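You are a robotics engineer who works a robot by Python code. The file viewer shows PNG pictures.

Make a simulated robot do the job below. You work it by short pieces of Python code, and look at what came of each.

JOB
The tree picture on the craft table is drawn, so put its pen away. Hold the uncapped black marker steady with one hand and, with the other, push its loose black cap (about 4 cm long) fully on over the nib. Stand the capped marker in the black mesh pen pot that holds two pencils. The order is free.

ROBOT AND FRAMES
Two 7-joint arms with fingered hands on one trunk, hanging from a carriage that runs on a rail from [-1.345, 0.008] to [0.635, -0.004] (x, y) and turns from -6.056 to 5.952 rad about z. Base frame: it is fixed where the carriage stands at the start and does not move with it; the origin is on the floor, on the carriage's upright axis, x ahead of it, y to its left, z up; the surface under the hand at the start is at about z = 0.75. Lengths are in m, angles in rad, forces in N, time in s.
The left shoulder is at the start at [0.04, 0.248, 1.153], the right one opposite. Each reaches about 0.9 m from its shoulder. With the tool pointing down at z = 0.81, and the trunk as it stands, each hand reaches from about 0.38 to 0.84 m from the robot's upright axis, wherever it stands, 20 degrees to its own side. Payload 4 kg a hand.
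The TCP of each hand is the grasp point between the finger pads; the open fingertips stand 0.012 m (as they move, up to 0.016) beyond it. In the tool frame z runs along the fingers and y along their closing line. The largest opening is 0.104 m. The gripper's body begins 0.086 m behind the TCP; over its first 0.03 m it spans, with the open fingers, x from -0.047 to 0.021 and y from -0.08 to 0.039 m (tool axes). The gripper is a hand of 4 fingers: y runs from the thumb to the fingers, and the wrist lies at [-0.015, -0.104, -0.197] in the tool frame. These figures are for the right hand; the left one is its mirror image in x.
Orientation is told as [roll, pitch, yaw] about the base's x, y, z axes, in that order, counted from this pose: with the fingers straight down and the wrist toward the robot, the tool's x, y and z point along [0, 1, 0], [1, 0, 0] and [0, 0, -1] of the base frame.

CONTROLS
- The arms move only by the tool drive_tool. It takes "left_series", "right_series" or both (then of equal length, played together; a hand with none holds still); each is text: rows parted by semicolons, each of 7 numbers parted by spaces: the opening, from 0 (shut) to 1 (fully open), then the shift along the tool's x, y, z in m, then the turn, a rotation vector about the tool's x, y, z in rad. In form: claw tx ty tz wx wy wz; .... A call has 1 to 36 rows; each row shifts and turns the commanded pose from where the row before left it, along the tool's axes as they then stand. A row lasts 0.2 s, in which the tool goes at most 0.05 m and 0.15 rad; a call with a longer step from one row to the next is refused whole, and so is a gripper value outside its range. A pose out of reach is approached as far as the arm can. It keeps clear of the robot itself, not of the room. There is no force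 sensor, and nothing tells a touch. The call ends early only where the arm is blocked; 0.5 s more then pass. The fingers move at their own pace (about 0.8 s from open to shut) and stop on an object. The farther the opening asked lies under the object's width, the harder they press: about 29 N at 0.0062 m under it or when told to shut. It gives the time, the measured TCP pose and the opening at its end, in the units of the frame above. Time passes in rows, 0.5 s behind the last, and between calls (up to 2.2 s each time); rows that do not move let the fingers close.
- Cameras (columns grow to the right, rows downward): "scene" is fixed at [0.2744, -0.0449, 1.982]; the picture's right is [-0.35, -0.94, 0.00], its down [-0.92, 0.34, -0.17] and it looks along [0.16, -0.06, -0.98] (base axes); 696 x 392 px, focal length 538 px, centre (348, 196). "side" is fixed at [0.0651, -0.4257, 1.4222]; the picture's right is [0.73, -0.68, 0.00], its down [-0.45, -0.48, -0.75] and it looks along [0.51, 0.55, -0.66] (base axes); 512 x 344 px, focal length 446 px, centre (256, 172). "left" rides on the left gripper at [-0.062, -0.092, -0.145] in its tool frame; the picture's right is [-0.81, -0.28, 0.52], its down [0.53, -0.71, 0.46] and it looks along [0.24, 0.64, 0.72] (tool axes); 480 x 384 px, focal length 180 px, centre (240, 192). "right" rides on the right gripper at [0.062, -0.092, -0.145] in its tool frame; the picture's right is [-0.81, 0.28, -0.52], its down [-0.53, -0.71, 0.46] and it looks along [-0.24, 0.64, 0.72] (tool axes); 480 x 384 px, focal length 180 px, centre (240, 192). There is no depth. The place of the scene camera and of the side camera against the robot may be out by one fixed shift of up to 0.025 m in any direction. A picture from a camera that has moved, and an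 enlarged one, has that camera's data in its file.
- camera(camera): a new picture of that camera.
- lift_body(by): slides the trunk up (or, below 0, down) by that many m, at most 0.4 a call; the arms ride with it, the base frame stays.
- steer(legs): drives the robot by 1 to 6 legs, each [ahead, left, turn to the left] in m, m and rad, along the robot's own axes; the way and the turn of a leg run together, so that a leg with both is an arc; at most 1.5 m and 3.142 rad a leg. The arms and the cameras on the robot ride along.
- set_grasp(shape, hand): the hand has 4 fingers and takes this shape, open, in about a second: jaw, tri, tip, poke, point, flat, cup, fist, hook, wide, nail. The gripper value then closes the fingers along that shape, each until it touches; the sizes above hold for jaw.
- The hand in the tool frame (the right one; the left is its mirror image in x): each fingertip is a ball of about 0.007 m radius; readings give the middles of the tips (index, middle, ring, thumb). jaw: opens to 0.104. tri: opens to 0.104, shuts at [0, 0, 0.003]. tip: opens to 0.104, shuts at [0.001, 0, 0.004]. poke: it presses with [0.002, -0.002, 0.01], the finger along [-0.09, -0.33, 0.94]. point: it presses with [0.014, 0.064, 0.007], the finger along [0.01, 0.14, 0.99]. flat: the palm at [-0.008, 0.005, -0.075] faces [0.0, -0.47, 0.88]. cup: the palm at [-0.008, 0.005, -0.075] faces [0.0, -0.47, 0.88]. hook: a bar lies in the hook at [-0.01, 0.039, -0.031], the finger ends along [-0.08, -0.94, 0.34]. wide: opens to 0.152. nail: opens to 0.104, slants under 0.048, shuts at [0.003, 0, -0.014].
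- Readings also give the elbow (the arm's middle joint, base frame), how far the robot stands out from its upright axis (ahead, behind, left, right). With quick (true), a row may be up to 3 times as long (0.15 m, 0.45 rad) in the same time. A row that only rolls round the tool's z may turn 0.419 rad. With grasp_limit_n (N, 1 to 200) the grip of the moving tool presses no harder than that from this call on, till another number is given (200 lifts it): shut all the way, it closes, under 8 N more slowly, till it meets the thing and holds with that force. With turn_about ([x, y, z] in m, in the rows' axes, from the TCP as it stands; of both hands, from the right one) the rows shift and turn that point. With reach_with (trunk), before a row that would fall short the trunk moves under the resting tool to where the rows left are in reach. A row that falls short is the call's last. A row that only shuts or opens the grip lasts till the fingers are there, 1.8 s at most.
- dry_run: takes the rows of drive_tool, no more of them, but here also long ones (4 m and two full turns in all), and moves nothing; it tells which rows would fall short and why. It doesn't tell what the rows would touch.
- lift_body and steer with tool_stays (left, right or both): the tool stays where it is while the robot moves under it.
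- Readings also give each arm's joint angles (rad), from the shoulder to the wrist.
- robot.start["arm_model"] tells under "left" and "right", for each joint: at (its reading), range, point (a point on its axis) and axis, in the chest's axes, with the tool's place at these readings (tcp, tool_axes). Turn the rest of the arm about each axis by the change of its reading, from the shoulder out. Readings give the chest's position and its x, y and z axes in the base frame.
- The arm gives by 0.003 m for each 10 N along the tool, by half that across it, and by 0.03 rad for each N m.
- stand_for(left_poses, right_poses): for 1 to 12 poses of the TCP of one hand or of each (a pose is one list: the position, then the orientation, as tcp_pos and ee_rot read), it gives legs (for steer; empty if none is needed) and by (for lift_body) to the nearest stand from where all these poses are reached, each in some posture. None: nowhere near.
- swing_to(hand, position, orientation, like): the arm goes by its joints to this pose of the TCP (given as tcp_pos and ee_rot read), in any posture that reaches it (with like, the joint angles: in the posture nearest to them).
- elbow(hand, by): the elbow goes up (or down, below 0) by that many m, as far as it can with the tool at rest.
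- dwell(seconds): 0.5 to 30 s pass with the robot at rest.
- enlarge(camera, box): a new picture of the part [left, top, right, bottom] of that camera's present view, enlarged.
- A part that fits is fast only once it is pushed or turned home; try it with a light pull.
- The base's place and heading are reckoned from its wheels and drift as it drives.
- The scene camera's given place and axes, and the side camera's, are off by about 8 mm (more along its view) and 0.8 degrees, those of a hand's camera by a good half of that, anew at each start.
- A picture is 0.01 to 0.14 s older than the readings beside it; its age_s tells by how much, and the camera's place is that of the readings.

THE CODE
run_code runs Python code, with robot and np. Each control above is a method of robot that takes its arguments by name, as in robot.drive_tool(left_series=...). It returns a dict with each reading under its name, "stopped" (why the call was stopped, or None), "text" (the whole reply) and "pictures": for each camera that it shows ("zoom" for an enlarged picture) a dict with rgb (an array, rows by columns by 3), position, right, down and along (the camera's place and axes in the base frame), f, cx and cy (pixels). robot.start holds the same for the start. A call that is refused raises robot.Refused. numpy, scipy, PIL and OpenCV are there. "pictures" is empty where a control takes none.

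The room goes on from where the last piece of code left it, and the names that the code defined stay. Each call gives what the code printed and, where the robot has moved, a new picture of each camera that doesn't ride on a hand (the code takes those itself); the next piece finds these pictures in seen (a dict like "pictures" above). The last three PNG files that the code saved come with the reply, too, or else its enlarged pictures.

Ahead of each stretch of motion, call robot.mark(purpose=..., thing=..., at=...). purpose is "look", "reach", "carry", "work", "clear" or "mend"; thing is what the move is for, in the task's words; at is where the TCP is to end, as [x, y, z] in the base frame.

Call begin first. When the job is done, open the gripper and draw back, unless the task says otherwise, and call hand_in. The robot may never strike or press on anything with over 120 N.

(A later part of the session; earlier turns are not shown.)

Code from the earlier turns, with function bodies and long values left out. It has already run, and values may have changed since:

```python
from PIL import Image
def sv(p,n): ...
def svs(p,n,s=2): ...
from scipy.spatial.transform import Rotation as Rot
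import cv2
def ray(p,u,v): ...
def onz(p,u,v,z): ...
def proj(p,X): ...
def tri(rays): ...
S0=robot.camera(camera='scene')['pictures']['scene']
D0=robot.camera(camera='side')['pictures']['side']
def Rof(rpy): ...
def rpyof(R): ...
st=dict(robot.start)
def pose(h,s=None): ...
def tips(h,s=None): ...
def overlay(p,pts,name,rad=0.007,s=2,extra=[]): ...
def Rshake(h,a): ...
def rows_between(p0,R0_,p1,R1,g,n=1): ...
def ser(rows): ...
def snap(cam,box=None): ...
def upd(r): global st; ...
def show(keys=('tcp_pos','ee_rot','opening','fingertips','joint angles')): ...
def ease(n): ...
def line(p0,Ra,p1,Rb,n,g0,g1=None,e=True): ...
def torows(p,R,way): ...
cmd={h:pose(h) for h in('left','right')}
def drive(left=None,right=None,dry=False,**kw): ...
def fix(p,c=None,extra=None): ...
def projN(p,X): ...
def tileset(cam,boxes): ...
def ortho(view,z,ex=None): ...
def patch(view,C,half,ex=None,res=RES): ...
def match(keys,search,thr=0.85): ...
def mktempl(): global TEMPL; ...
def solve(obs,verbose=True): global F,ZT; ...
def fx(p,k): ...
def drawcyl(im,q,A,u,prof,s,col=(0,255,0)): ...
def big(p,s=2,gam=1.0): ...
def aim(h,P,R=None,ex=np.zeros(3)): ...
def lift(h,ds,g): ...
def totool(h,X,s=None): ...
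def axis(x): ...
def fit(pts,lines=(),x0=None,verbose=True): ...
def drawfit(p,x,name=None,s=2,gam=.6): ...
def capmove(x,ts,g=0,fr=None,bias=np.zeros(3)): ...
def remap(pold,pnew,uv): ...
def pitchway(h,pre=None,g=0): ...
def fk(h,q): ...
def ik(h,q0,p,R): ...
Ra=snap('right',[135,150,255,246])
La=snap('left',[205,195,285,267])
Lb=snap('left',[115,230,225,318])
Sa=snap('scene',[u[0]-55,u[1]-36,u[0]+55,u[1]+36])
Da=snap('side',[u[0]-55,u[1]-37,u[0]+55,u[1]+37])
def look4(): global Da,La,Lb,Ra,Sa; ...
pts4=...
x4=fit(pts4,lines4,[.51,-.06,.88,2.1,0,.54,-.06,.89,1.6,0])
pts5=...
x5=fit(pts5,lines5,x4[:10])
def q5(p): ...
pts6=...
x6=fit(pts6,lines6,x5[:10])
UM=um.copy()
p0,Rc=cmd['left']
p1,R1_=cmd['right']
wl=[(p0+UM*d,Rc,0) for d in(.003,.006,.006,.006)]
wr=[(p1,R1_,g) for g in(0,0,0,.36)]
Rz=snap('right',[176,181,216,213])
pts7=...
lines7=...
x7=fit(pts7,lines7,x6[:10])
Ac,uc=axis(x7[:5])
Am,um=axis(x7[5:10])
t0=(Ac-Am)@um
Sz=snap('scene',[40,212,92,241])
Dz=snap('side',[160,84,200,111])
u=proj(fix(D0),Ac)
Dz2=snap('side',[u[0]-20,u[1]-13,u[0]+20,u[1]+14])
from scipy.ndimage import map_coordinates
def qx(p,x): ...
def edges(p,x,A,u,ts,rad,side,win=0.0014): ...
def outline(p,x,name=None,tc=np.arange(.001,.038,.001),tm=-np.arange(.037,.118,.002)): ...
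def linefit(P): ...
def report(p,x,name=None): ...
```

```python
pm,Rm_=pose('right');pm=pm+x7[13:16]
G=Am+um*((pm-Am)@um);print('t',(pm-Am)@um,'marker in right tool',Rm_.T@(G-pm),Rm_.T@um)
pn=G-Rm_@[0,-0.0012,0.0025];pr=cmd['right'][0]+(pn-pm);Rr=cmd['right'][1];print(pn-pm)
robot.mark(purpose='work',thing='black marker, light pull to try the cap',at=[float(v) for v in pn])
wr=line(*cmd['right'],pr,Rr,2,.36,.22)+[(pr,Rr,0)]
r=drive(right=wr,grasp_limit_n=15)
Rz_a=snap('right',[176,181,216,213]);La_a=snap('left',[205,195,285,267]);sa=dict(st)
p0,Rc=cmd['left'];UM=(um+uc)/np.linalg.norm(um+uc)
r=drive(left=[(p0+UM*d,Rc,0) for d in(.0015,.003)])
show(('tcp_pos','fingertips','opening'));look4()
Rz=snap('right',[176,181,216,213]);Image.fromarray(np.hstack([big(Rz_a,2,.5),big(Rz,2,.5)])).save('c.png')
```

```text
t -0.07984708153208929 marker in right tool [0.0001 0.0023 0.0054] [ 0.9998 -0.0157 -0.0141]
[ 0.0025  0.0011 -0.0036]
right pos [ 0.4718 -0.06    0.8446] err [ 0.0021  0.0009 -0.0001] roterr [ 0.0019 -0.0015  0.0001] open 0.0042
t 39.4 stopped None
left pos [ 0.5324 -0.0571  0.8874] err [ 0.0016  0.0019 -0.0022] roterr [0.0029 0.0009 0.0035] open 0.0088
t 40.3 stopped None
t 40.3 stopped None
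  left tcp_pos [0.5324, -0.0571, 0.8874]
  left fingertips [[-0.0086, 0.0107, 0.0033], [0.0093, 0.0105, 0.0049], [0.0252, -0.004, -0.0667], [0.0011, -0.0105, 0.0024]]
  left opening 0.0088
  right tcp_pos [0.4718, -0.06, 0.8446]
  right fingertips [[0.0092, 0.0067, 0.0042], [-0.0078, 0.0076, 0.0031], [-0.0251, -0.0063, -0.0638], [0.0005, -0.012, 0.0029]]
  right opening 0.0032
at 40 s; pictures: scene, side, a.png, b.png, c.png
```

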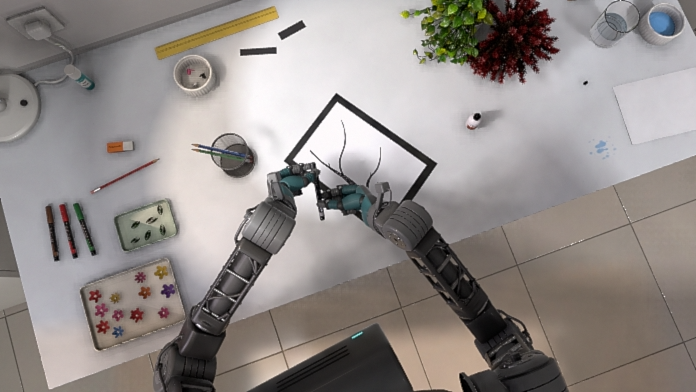

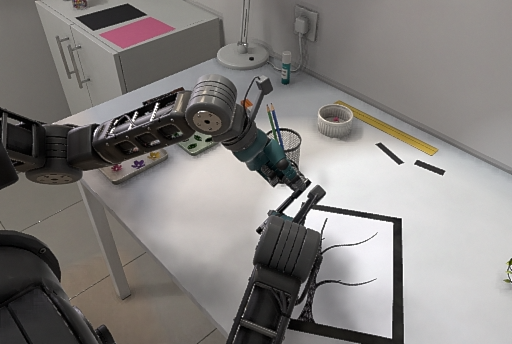

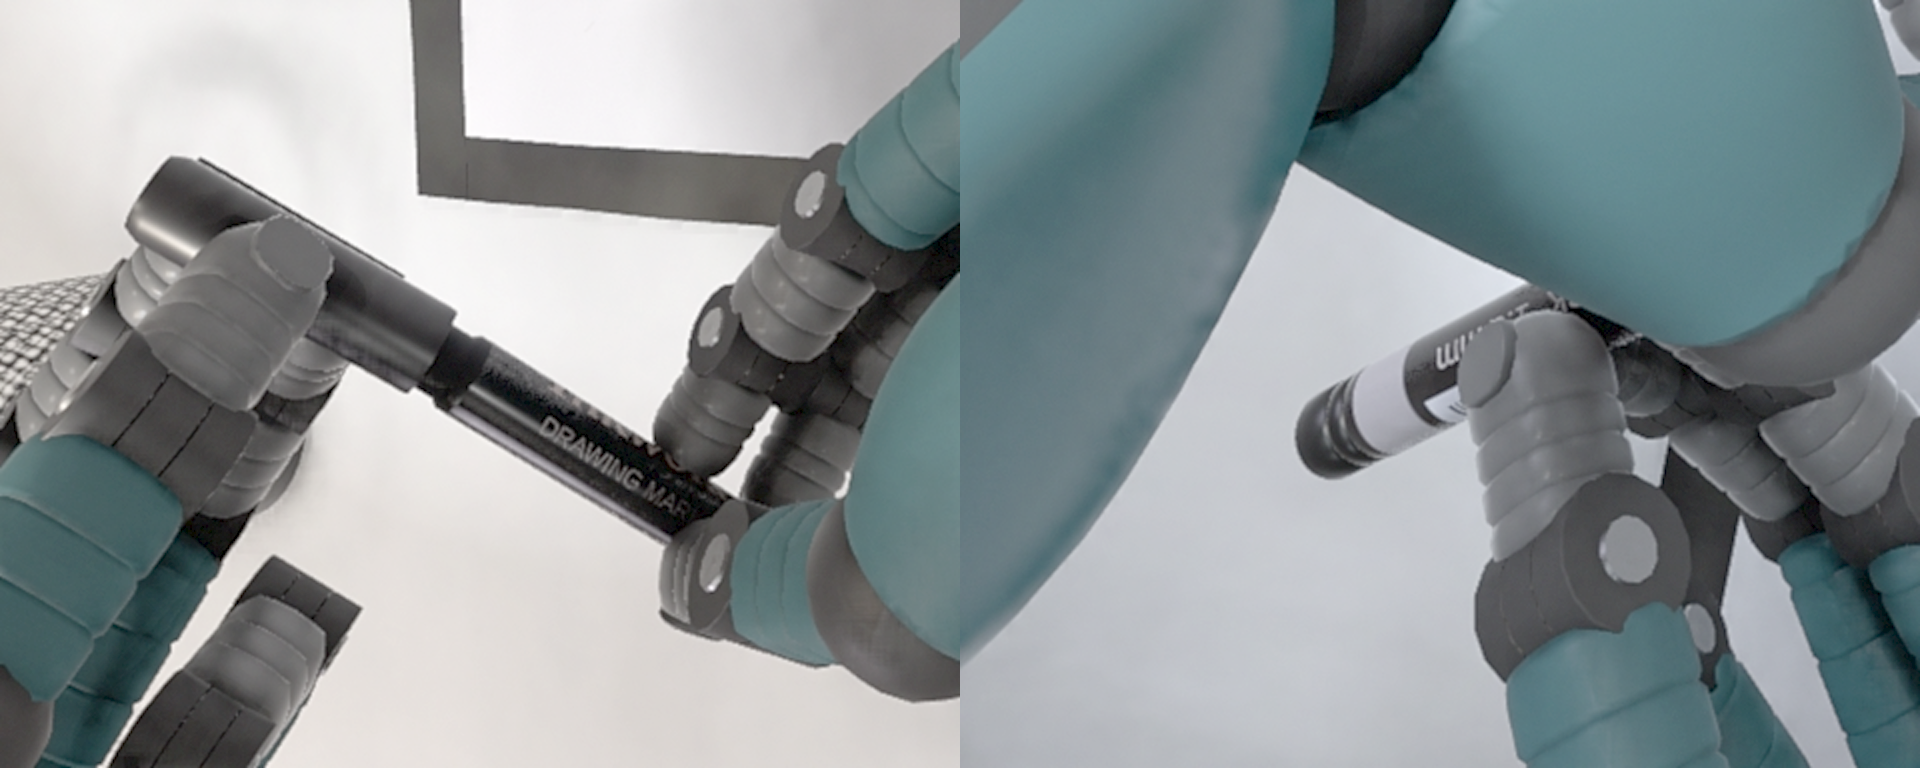

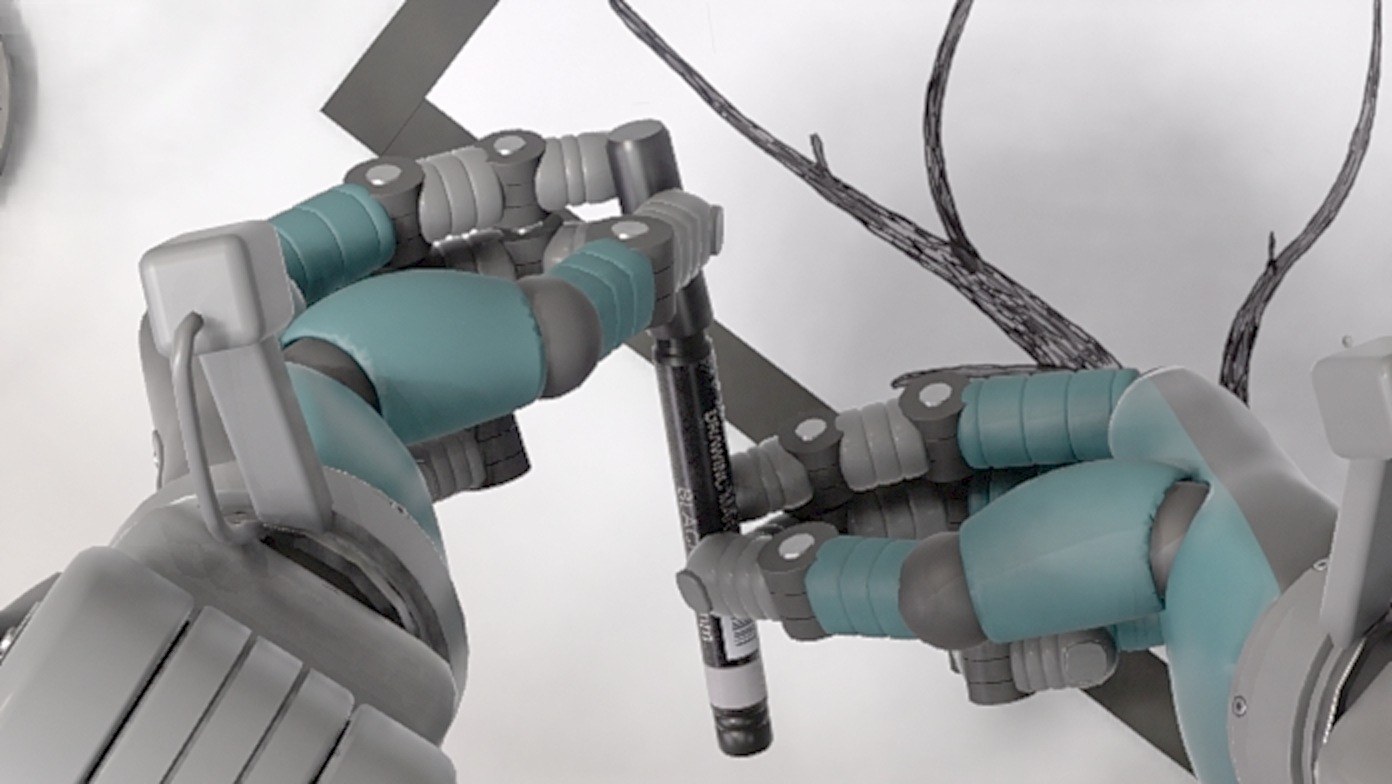

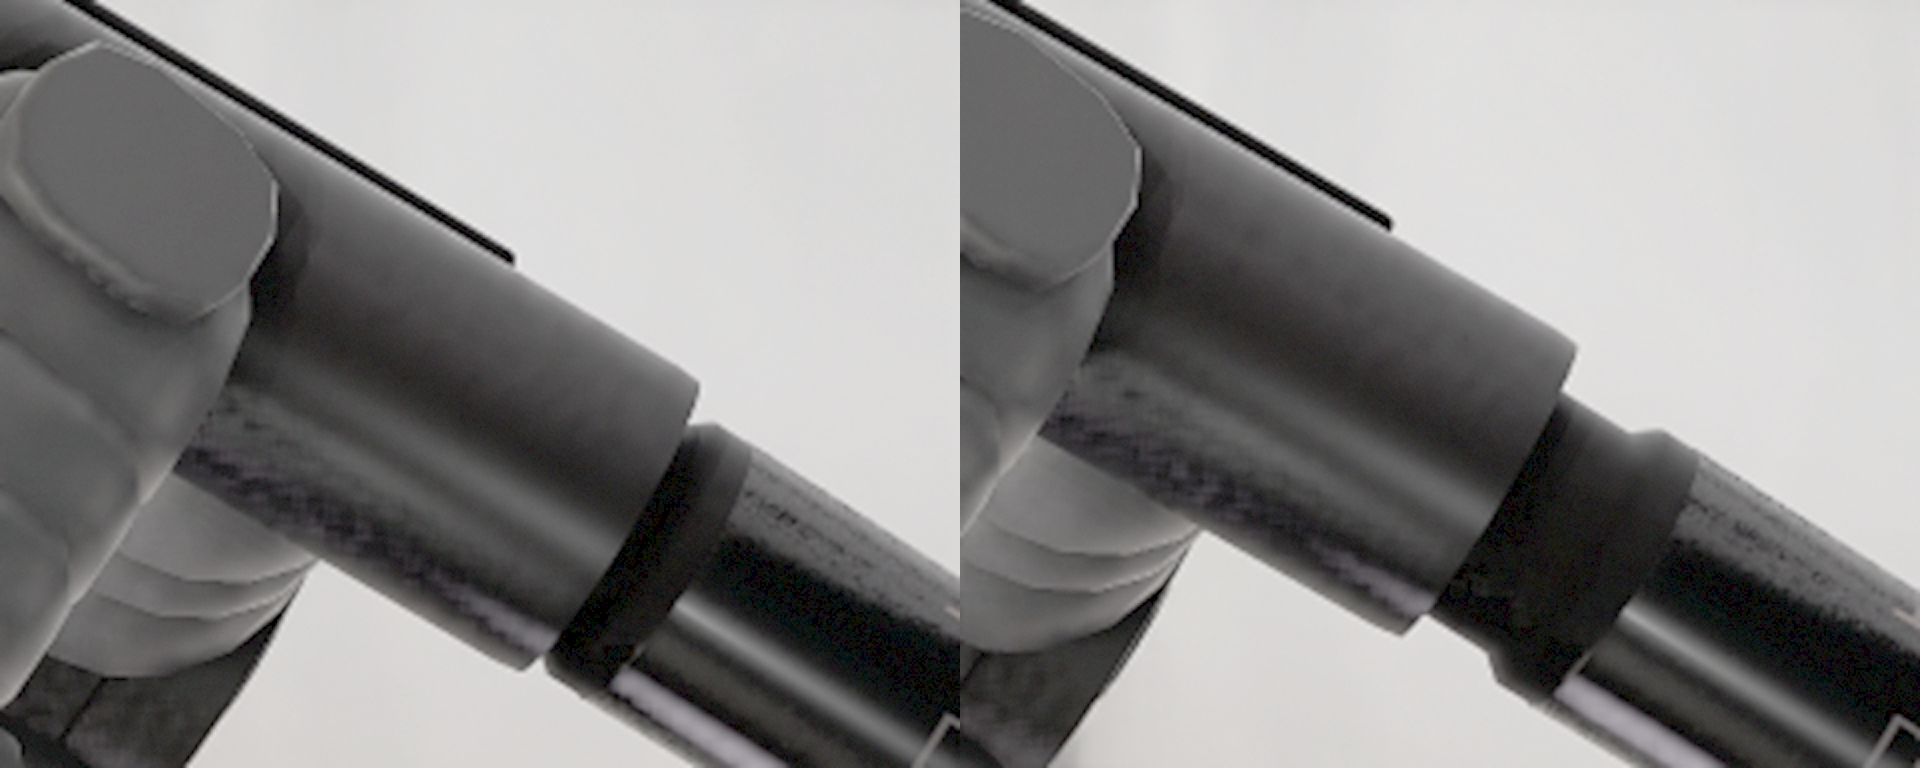

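```python
pts8=[(Ra,'c',.041,(149,191),.00025),(Rz,'c',0,(531,490),.0001),(Rz,'m',-.0358,(659,577),.00015),(Sa,'c',.041,(636,130),.0002),(Sa,'c',0,(682,328),.0004),(Sa,'m',-.0358,(684,360),.0003),(Sa,'m',-.1205,(745,745),.0004),
      (Lb,'m',-.1195,(365,443),.0007)]
Image.fromarray(np.hstack([big(Da,2,.55),big(La,2,.55)[:688]])).save('a.png')
Image.fromarray(np.hstack([big(La_a,2,.55),big(La,2,.55)])).save('b.png')
```

```text
at 40 s; pictures: a.png, b.png
```

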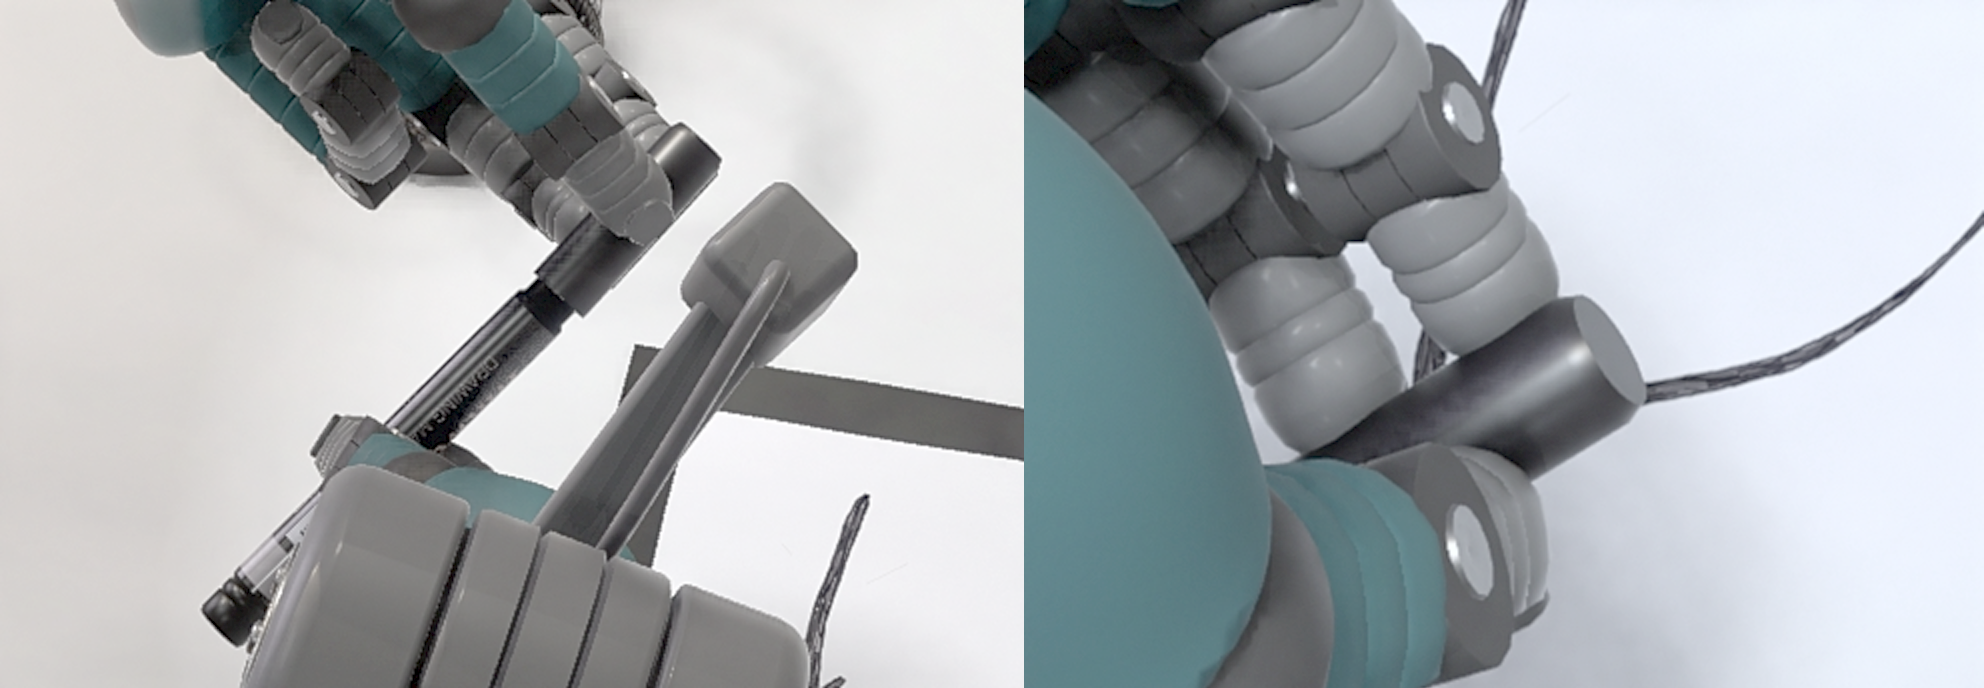

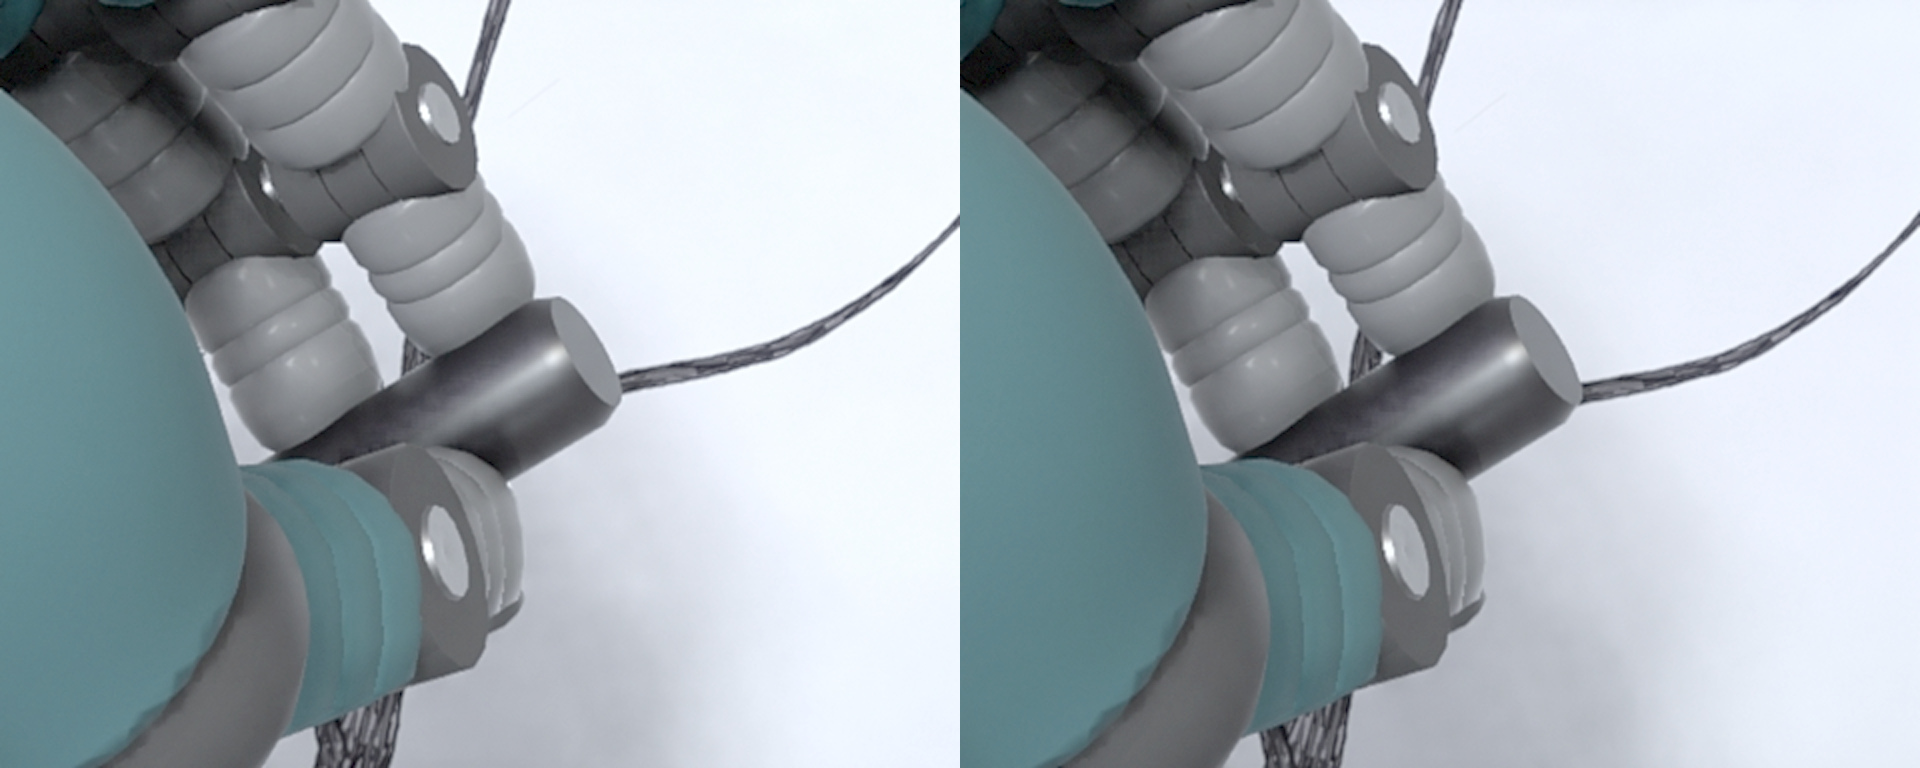

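```python
pts8+=[(Da,'c',.041,(701,143),.0003),(Da,'c',0,(558,294),.0002),(Da,'m',-.0358,(537,317),.0003),(Da,'m',-.1205,(221,628),.0004),(La,'c',.041,(586,349),.00015)]
lines8=[(Ra,'m',(640,482),.0003),(Sa,'m',(710,520),.0002),(Da,'m',(415,440),.0003),(Sa,'m',(736,690),.0002)]
x8=fit(pts8,lines8,x7[:10])
def summ(x):
    global Ac,uc,Am,um,t0
    Ac,uc=axis(x[:5]);Am,um=axis(x[5:10]);t0=(Ac-Am)@um;print('depth',t0,'offset',Ac-Am-um*t0,'uc',uc,'um',um,np.degrees(np.arccos(uc@um)))
    print('cap in left tool',totool('left',Ac-x[10:13]),totool('left',Ac+uc*.041-x[10:13]))
    for t in(-.035,-.08): print('marker in right tool',t,totool('right',Am+um*t-x[13:16]))
summ(x8)
for lab,P,xx in(('x4',pts4,x4),('x5',pts5,x5),('x6',pts6,x6),('x7',pts7,x7),('x8',pts8,x8)):
    print(lab);seen_=[]
    for e in P:
        p=e[0]
        if p['cam'] in('scene','side') and not any(p is s for s in seen_): seen_.append(p);report(p,xx)
Lz=snap('left',[160,245,220,293]);Rz2=snap('right',[212,195,262,240]);Image.fromarray(np.hstack([big(Lz,2,.5),big(Rz2,2,.5)])).save('a.png')
```

```text
cap [ 0.5115 -0.0602  0.8749  1.6152 -0.1906] marker [ 0.5357 -0.0646  0.8909  1.4455 -0.3017]
res [ 0.7 -0.7 -1.   0.2  1.1 -0.1 -1.   1.4  0.1  0.1  0.  -1.5  0.2 -0.7  0.4 -0.6  1.6 -0.9  0.3  1.7 -1.7  0.9  1.2 -1.9 -0.   0.3  0.3  0.1  1.9 -0.9 -0.8
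 -1.9 -0.3  0.4  0.5  0.5  0.2  1.   0.2  0.1  0.3 -0.5]
cap-marker [-0.0243  0.0045 -0.016   0.1697  0.1111] +- [0.0004 0.0005 0.0007 0.0654 0.0147]
depth -0.029393730905613917 offset [-0.0005 -0.0005  0.0005] uc [ 0.846  -0.0998  0.5238] um [ 0.8105 -0.1692  0.5607] 4.941905633342101
cap in left tool [ 0.0229 -0.0019  0.0025] [-0.0181 -0.0012  0.0018]
marker in right tool -0.035 [ 0.043  -0.0055  0.0035]
marker in right tool -0.08 [-0.0019 -0.0046  0.0066]
x4
scene {('c', -1): (np.float64(74.5), 28, 90), ('m', 1): (np.float64(76.82), 27, 165), ('m', -1): (np.float64(77.3), 5, 136)}
side {('c', 1): (np.float64(-46.3), 7, 85), ('c', -1): (np.float64(-46.86), 29, 72), ('m', 1): (np.float64(-47.97), 8, 171), ('m', -1): (np.float64(-45.39), 9, 47)}
x5
scene {('c', -1): (np.float64(75.05), 28, 91), ('m', 1): (np.float64(76.54), 27, 162), ('m', -1): (np.float64(76.62), 11, 124)}
side {('c', 1): (np.float64(-45.41), 7, 92), ('c', -1): (np.float64(-45.86), 30, 74), ('m', 1): (np.float64(-46.48), 26, 192), ('m', -1): (np.float64(-46.55), 17, 83)}
x6
scene {('c', 1): (np.float64(73.82), 6, 25), ('c', -1): (np.float64(73.81), 21, 91), ('m', 1): (np.float64(75.99), 28, 159), ('m', -1): (np.float64(76.08), 13, 129)}
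side {('c', 1): (np.float64(-45.95), 8, 36), ('c', -1): (np.float64(-46.75), 26, 74), ('m', 1): (np.float64(-46.31), 23, 202), ('m', -1): (np.float64(-46.31), 17, 83)}
x7
scene {('c', -1): (np.float64(74.84), 20, 87), ('m', 1): (np.float64(77.75), 26, 163), ('m', -1): (np.float64(78.35), 14, 139)}
side {('c', 1): (np.float64(-47.04), 10, 85), ('c', -1): (np.float64(-47.61), 30, 74), ('m', 1): (np.float64(-46.72), 21, 201), ('m', -1): (np.float64(-46.56), 15, 72)}
x8
scene {('c', 1): (np.float64(76.45), 7, 27), ('c', -1): (np.float64(76.42), 22, 89), ('m', 1): (np.float64(80.74), 32, 167), ('m', -1): (np.float64(80.87), 14, 133)}
side {('c', 1): (np.float64(-46.9), 8, 36), ('c', -1): (np.float64(-47.34), 29, 72), ('m', 1): (np.float64(-44.73), 28, 190), ('m', -1): (np.float64(-44.43), 15, 201)}
at 40 s; pictures: a.png
```

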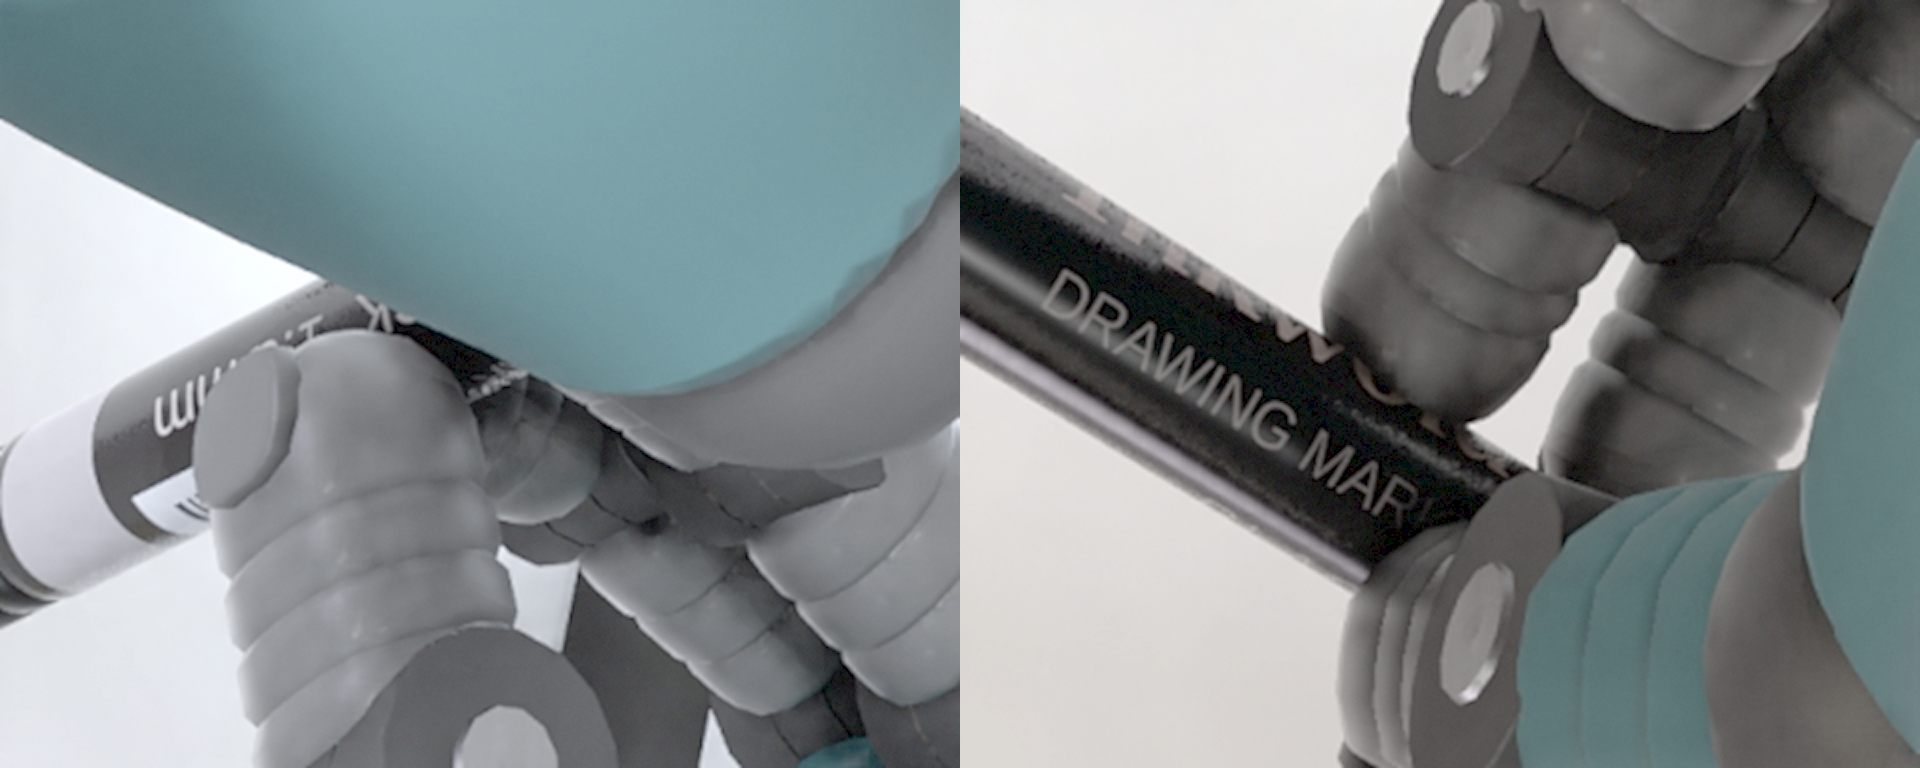

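```python
p0,Rc=cmd['right'];pr=p0+Rc@[0.024,-0.0027,0.0023];Rr=Rc@Rot.from_rotvec([0,.03,-.035]).as_matrix()
robot.mark(purpose='mend',thing='black marker: grip the barrel deeper, near the collar',at=[float(v) for v in pr])
r=drive(right=[(p0,Rc,.28)]+line(p0,Rc,pr,Rr,4,.28))
show(('tcp_pos','fingertips','opening'))
def look4():
    global Ra,La,Lb,Sa,Da
    Ra=snap('right',[150,160,280,264]);La=snap('left',[205,195,285,267]);Lb=snap('left',[115,230,225,318])
    m=(cmd['left'][0]+cmd['right'][0])/2-0.012*um
    u=proj(fix(S0),m);Sa=snap('scene',[u[0]-55,u[1]-36,u[0]+55,u[1]+36])
    u=proj(fix(D0),m);Da=snap('side',[u[0]-55,u[1]-37,u[0]+55,u[1]+37])
    Image.fromarray(np.hstack([big(Ra,2,.55),big(Lb,2,.55)])).save('a.png');Image.fromarray(big(Sa,2,.55)).save('b.png');Image.fromarray(np.hstack([big(Da,2,.55),big(La,2,.55)[:688]])).save('c.png')
look4()
```

```text
right pos [ 0.4926 -0.0592  0.8601] err [0.0031 0.0012 0.0014] roterr [-0.0006 -0.0038 -0.0009] open 0.0296
t 42.6 stopped None
t 42.6 stopped None
  left tcp_pos [0.5323, -0.0569, 0.8873]
  left fingertips [[-0.0086, 0.0107, 0.0033], [0.0094, 0.0086, 0.0039], [0.0252, -0.004, -0.0667], [-0.0001, -0.0119, 0.0023]]
  left opening 0.0097
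  right tcp_pos [0.4926, -0.0592, 0.8601]
  right fingertips [[0.0093, 0.0217, 0.0045], [-0.0082, 0.022, 0.0035], [-0.0248, -0.007, -0.0556], [0.0002, -0.0229, 0.0032]]
  right opening 0.0296
at 43 s; pictures: scene, side, a.png, b.png, c.png
```

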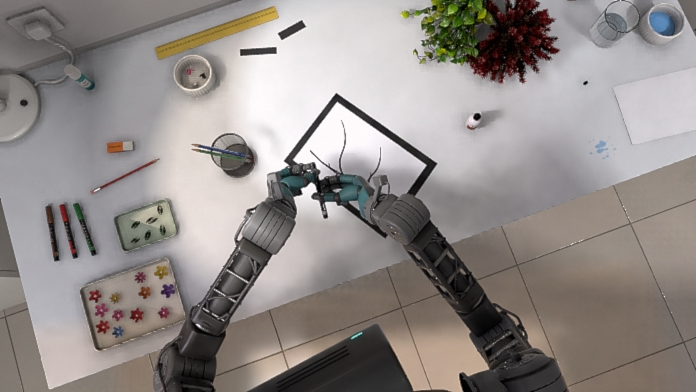

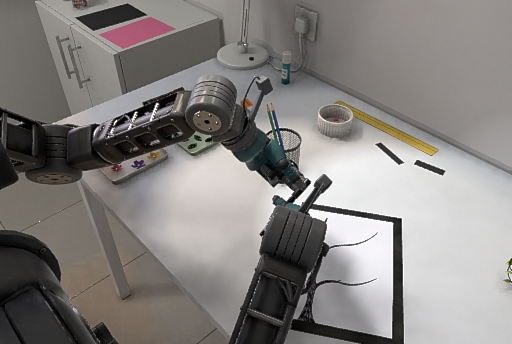

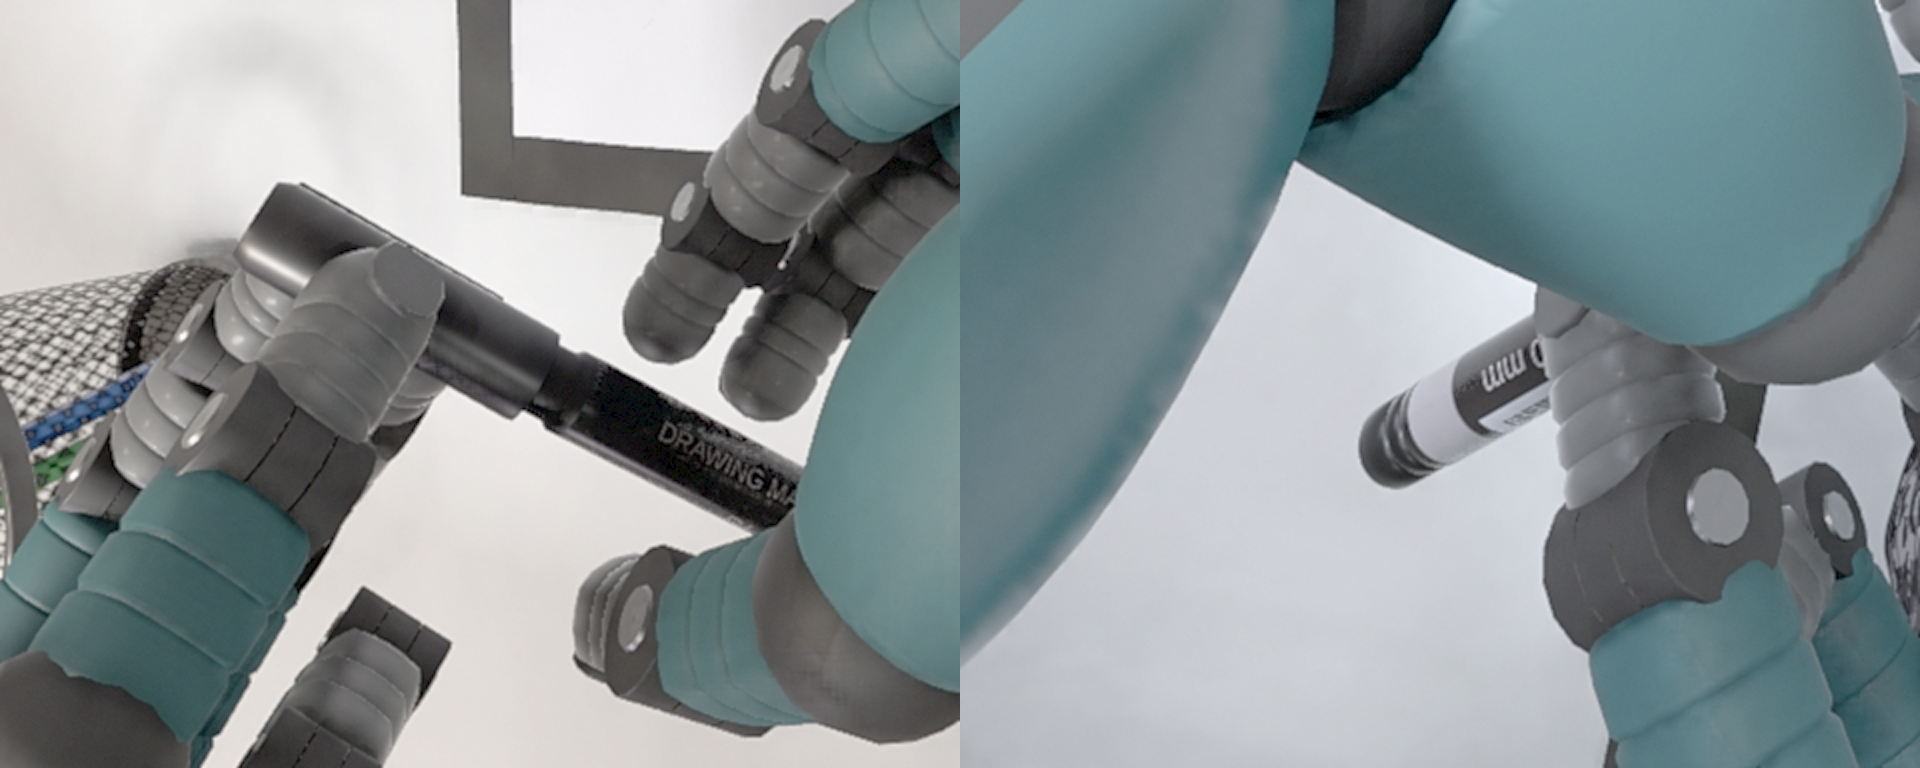

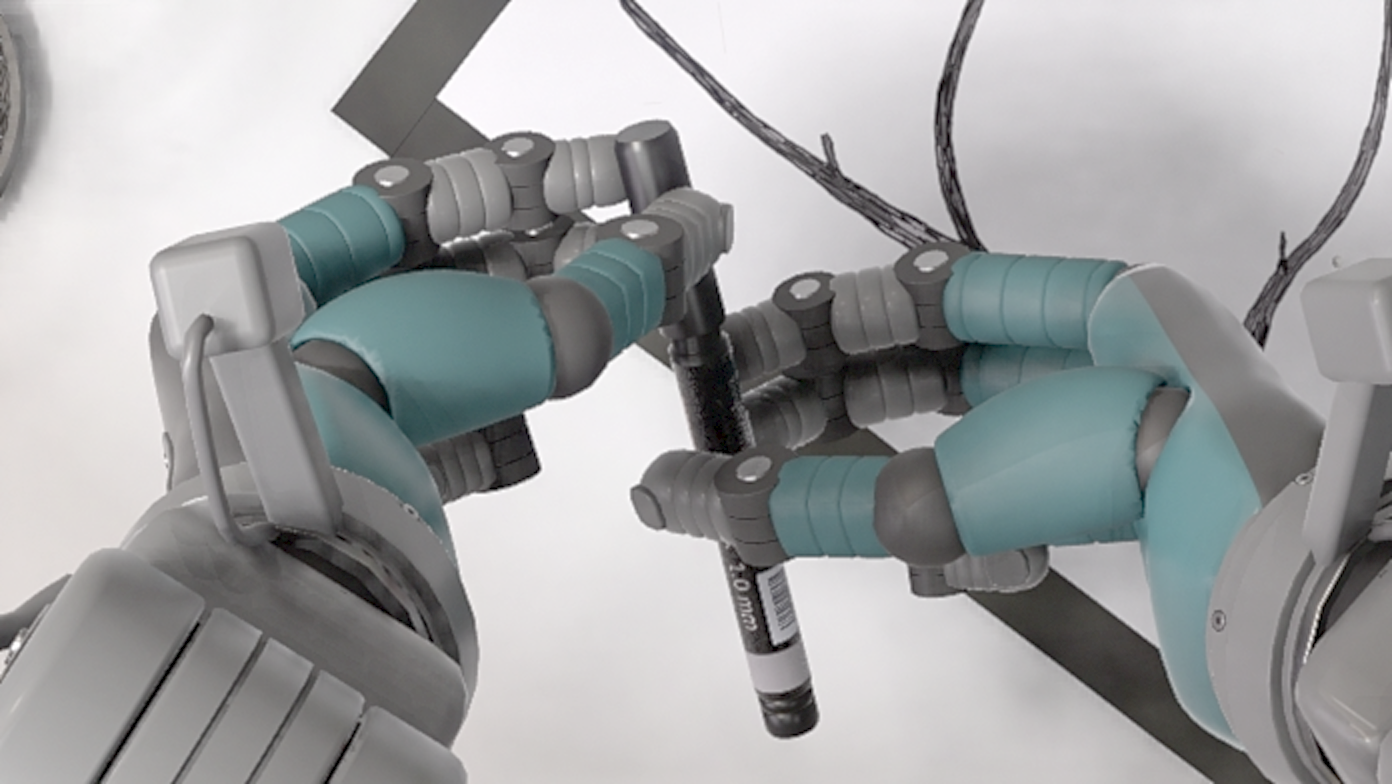

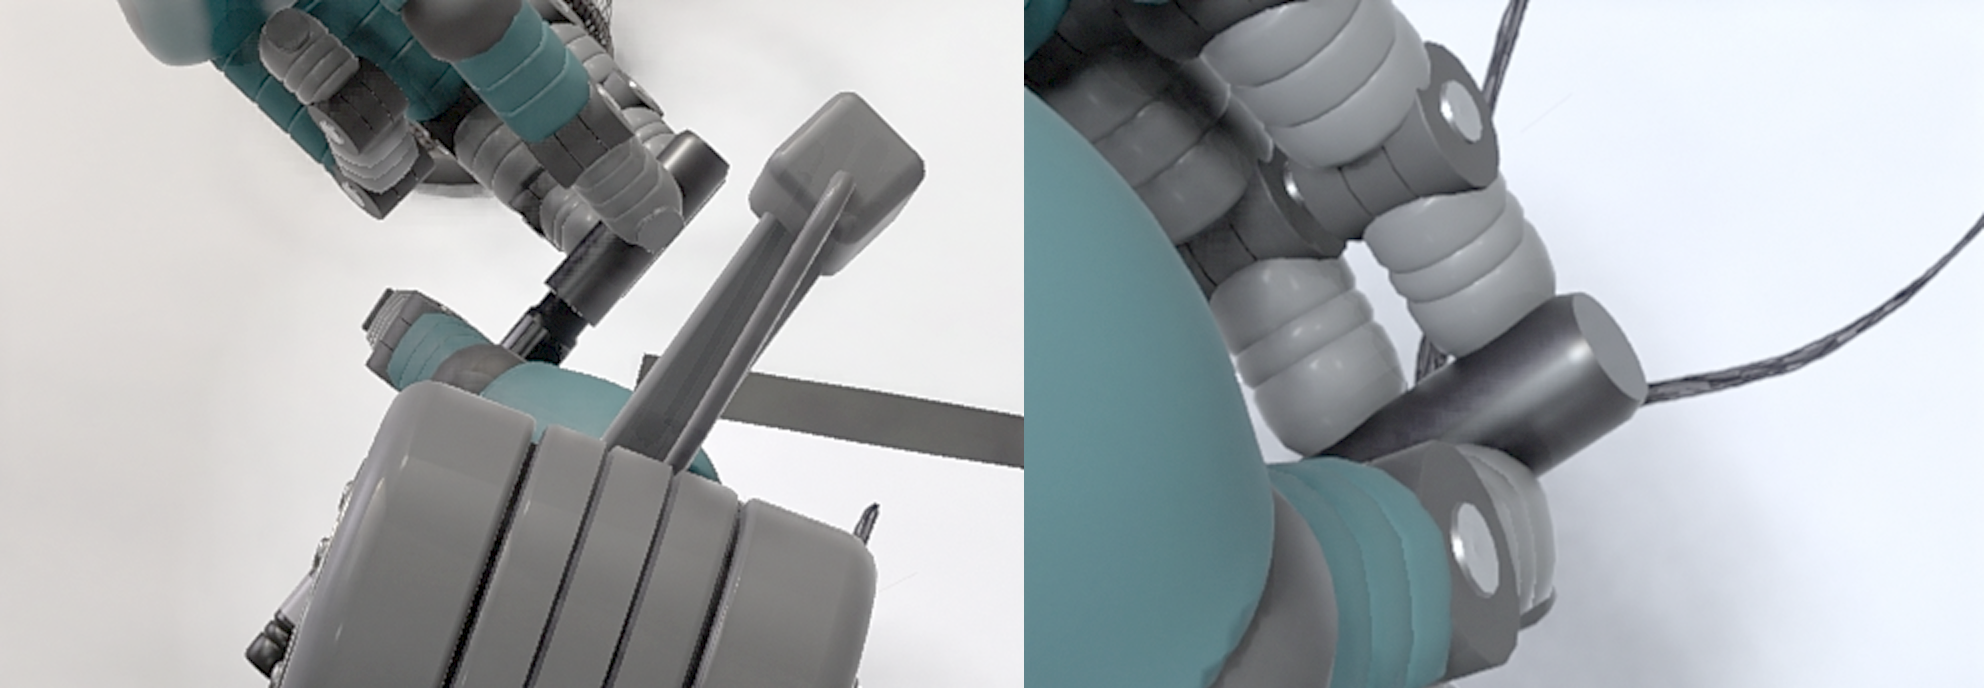

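```python
pts9=[(Ra,'c',.041,(256,218),.00025),(Ra,'c',0,(536,377),.00015),(Ra,'m',-.0358,(583,400),.0002),(Sa,'c',.041,(643,131),.0002),(Sa,'c',0,(692,330),.0004),(Sa,'m',-.0358,(701,360),.0004),(Sa,'m',-.1205,(791,729),.0004),
      (Lb,'m',-.1195,(428,455),.0007),(Da,'c',.041,(710,149),.0003),(Da,'c',0,(568,302),.0002),(Da,'m',-.0358,(549,327),.0004),(Da,'m',-.1205,(263,662),.0005),(La,'c',.041,(587,347),.00015)]
lines9=[(Ra,'m',(780,500),.0002),(Sa,'m',(757,590),.0002),(Sa,'m',(781,685),.0002)]
x9=fit(pts9,lines9,x8[:10]);summ(x9);print(x9[10:]);print('at -.055',totool('right',Am-um*.055-x9[13:16]))
report(Sa,x9);report(Da,x9);report(Ra,x9)
overlay(qx(Ra,x9),tips('right')[[0,1,3]]+x9[13:16],'a.png');overlay(qx(Sa,x9),tips('right')[[0,1,3]]+x9[13:16],'b.png');drawfit(Da,x9,'c.png')
```

```text
cap [ 0.5122 -0.0603  0.8739  1.5873 -0.1618] marker [ 0.535  -0.0632  0.891   1.3076 -0.1525]
res [ 1.3 -1.6 -0.1  0.3 -0.2 -0.9 -0.7  1.3  0.1 -1.1  0.2 -0.6  0.1 -0.7  0.3 -0.2  0.3 -2.   0.1  0.  -1.4  2.1  0.8  0.5 -0.   0.2  2.1 -0.6  0.2 -0.7 -1.4
  0.   0.7  1.1  0.1 -0.4  0.1  0.4  0.3  0.2 -0.4]
cap-marker [-0.0229  0.003  -0.0171  0.2797 -0.0093] +- [0.0005 0.0005 0.0008 0.0645 0.0152]
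depth -0.02871928180214659 offset [-0.0002  0.0003  0.0002] uc [ 0.843  -0.086   0.5311] um [ 0.791  -0.0923  0.6049] 5.188565050434348
cap in left tool [ 0.023  -0.0013  0.0042] [-0.0179 -0.0006  0.0028]
marker in right tool -0.035 [ 0.0169  0.     -0.0004]
marker in right tool -0.08 [-0.028   0.0026 -0.0009]
[-0.001  -0.0021  0.      0.0011  0.0017  0.0001 -0.0006  0.0001  0.0005  0.0005  0.0002 -0.0006]
at -.055 [-0.0031  0.0012 -0.0006]
scene {('c', 1): (np.float64(75.38), 8, 27), ('c', -1): (np.float64(75.06), 21, 88), ('m', 1): (np.float64(75.97), 25, 157), ('m', -1): (np.float64(76.52), 17, 70)}
side {('c', 1): (np.float64(-48.23), 8, 36), ('c', -1): (np.float64(-48.51), 30, 75), ('m', 1): (np.float64(-50.2), 10, 190)}
right {('c', 1): (np.float64(29.49), 10, 34), ('c', -1): (np.float64(29.93), 29, 110), ('m', 1): (np.float64(26.86), 15, 96), ('m', -1): (np.float64(27.93), 17, 109)}
at 43 s; pictures: a.png, b.png, c.png
```

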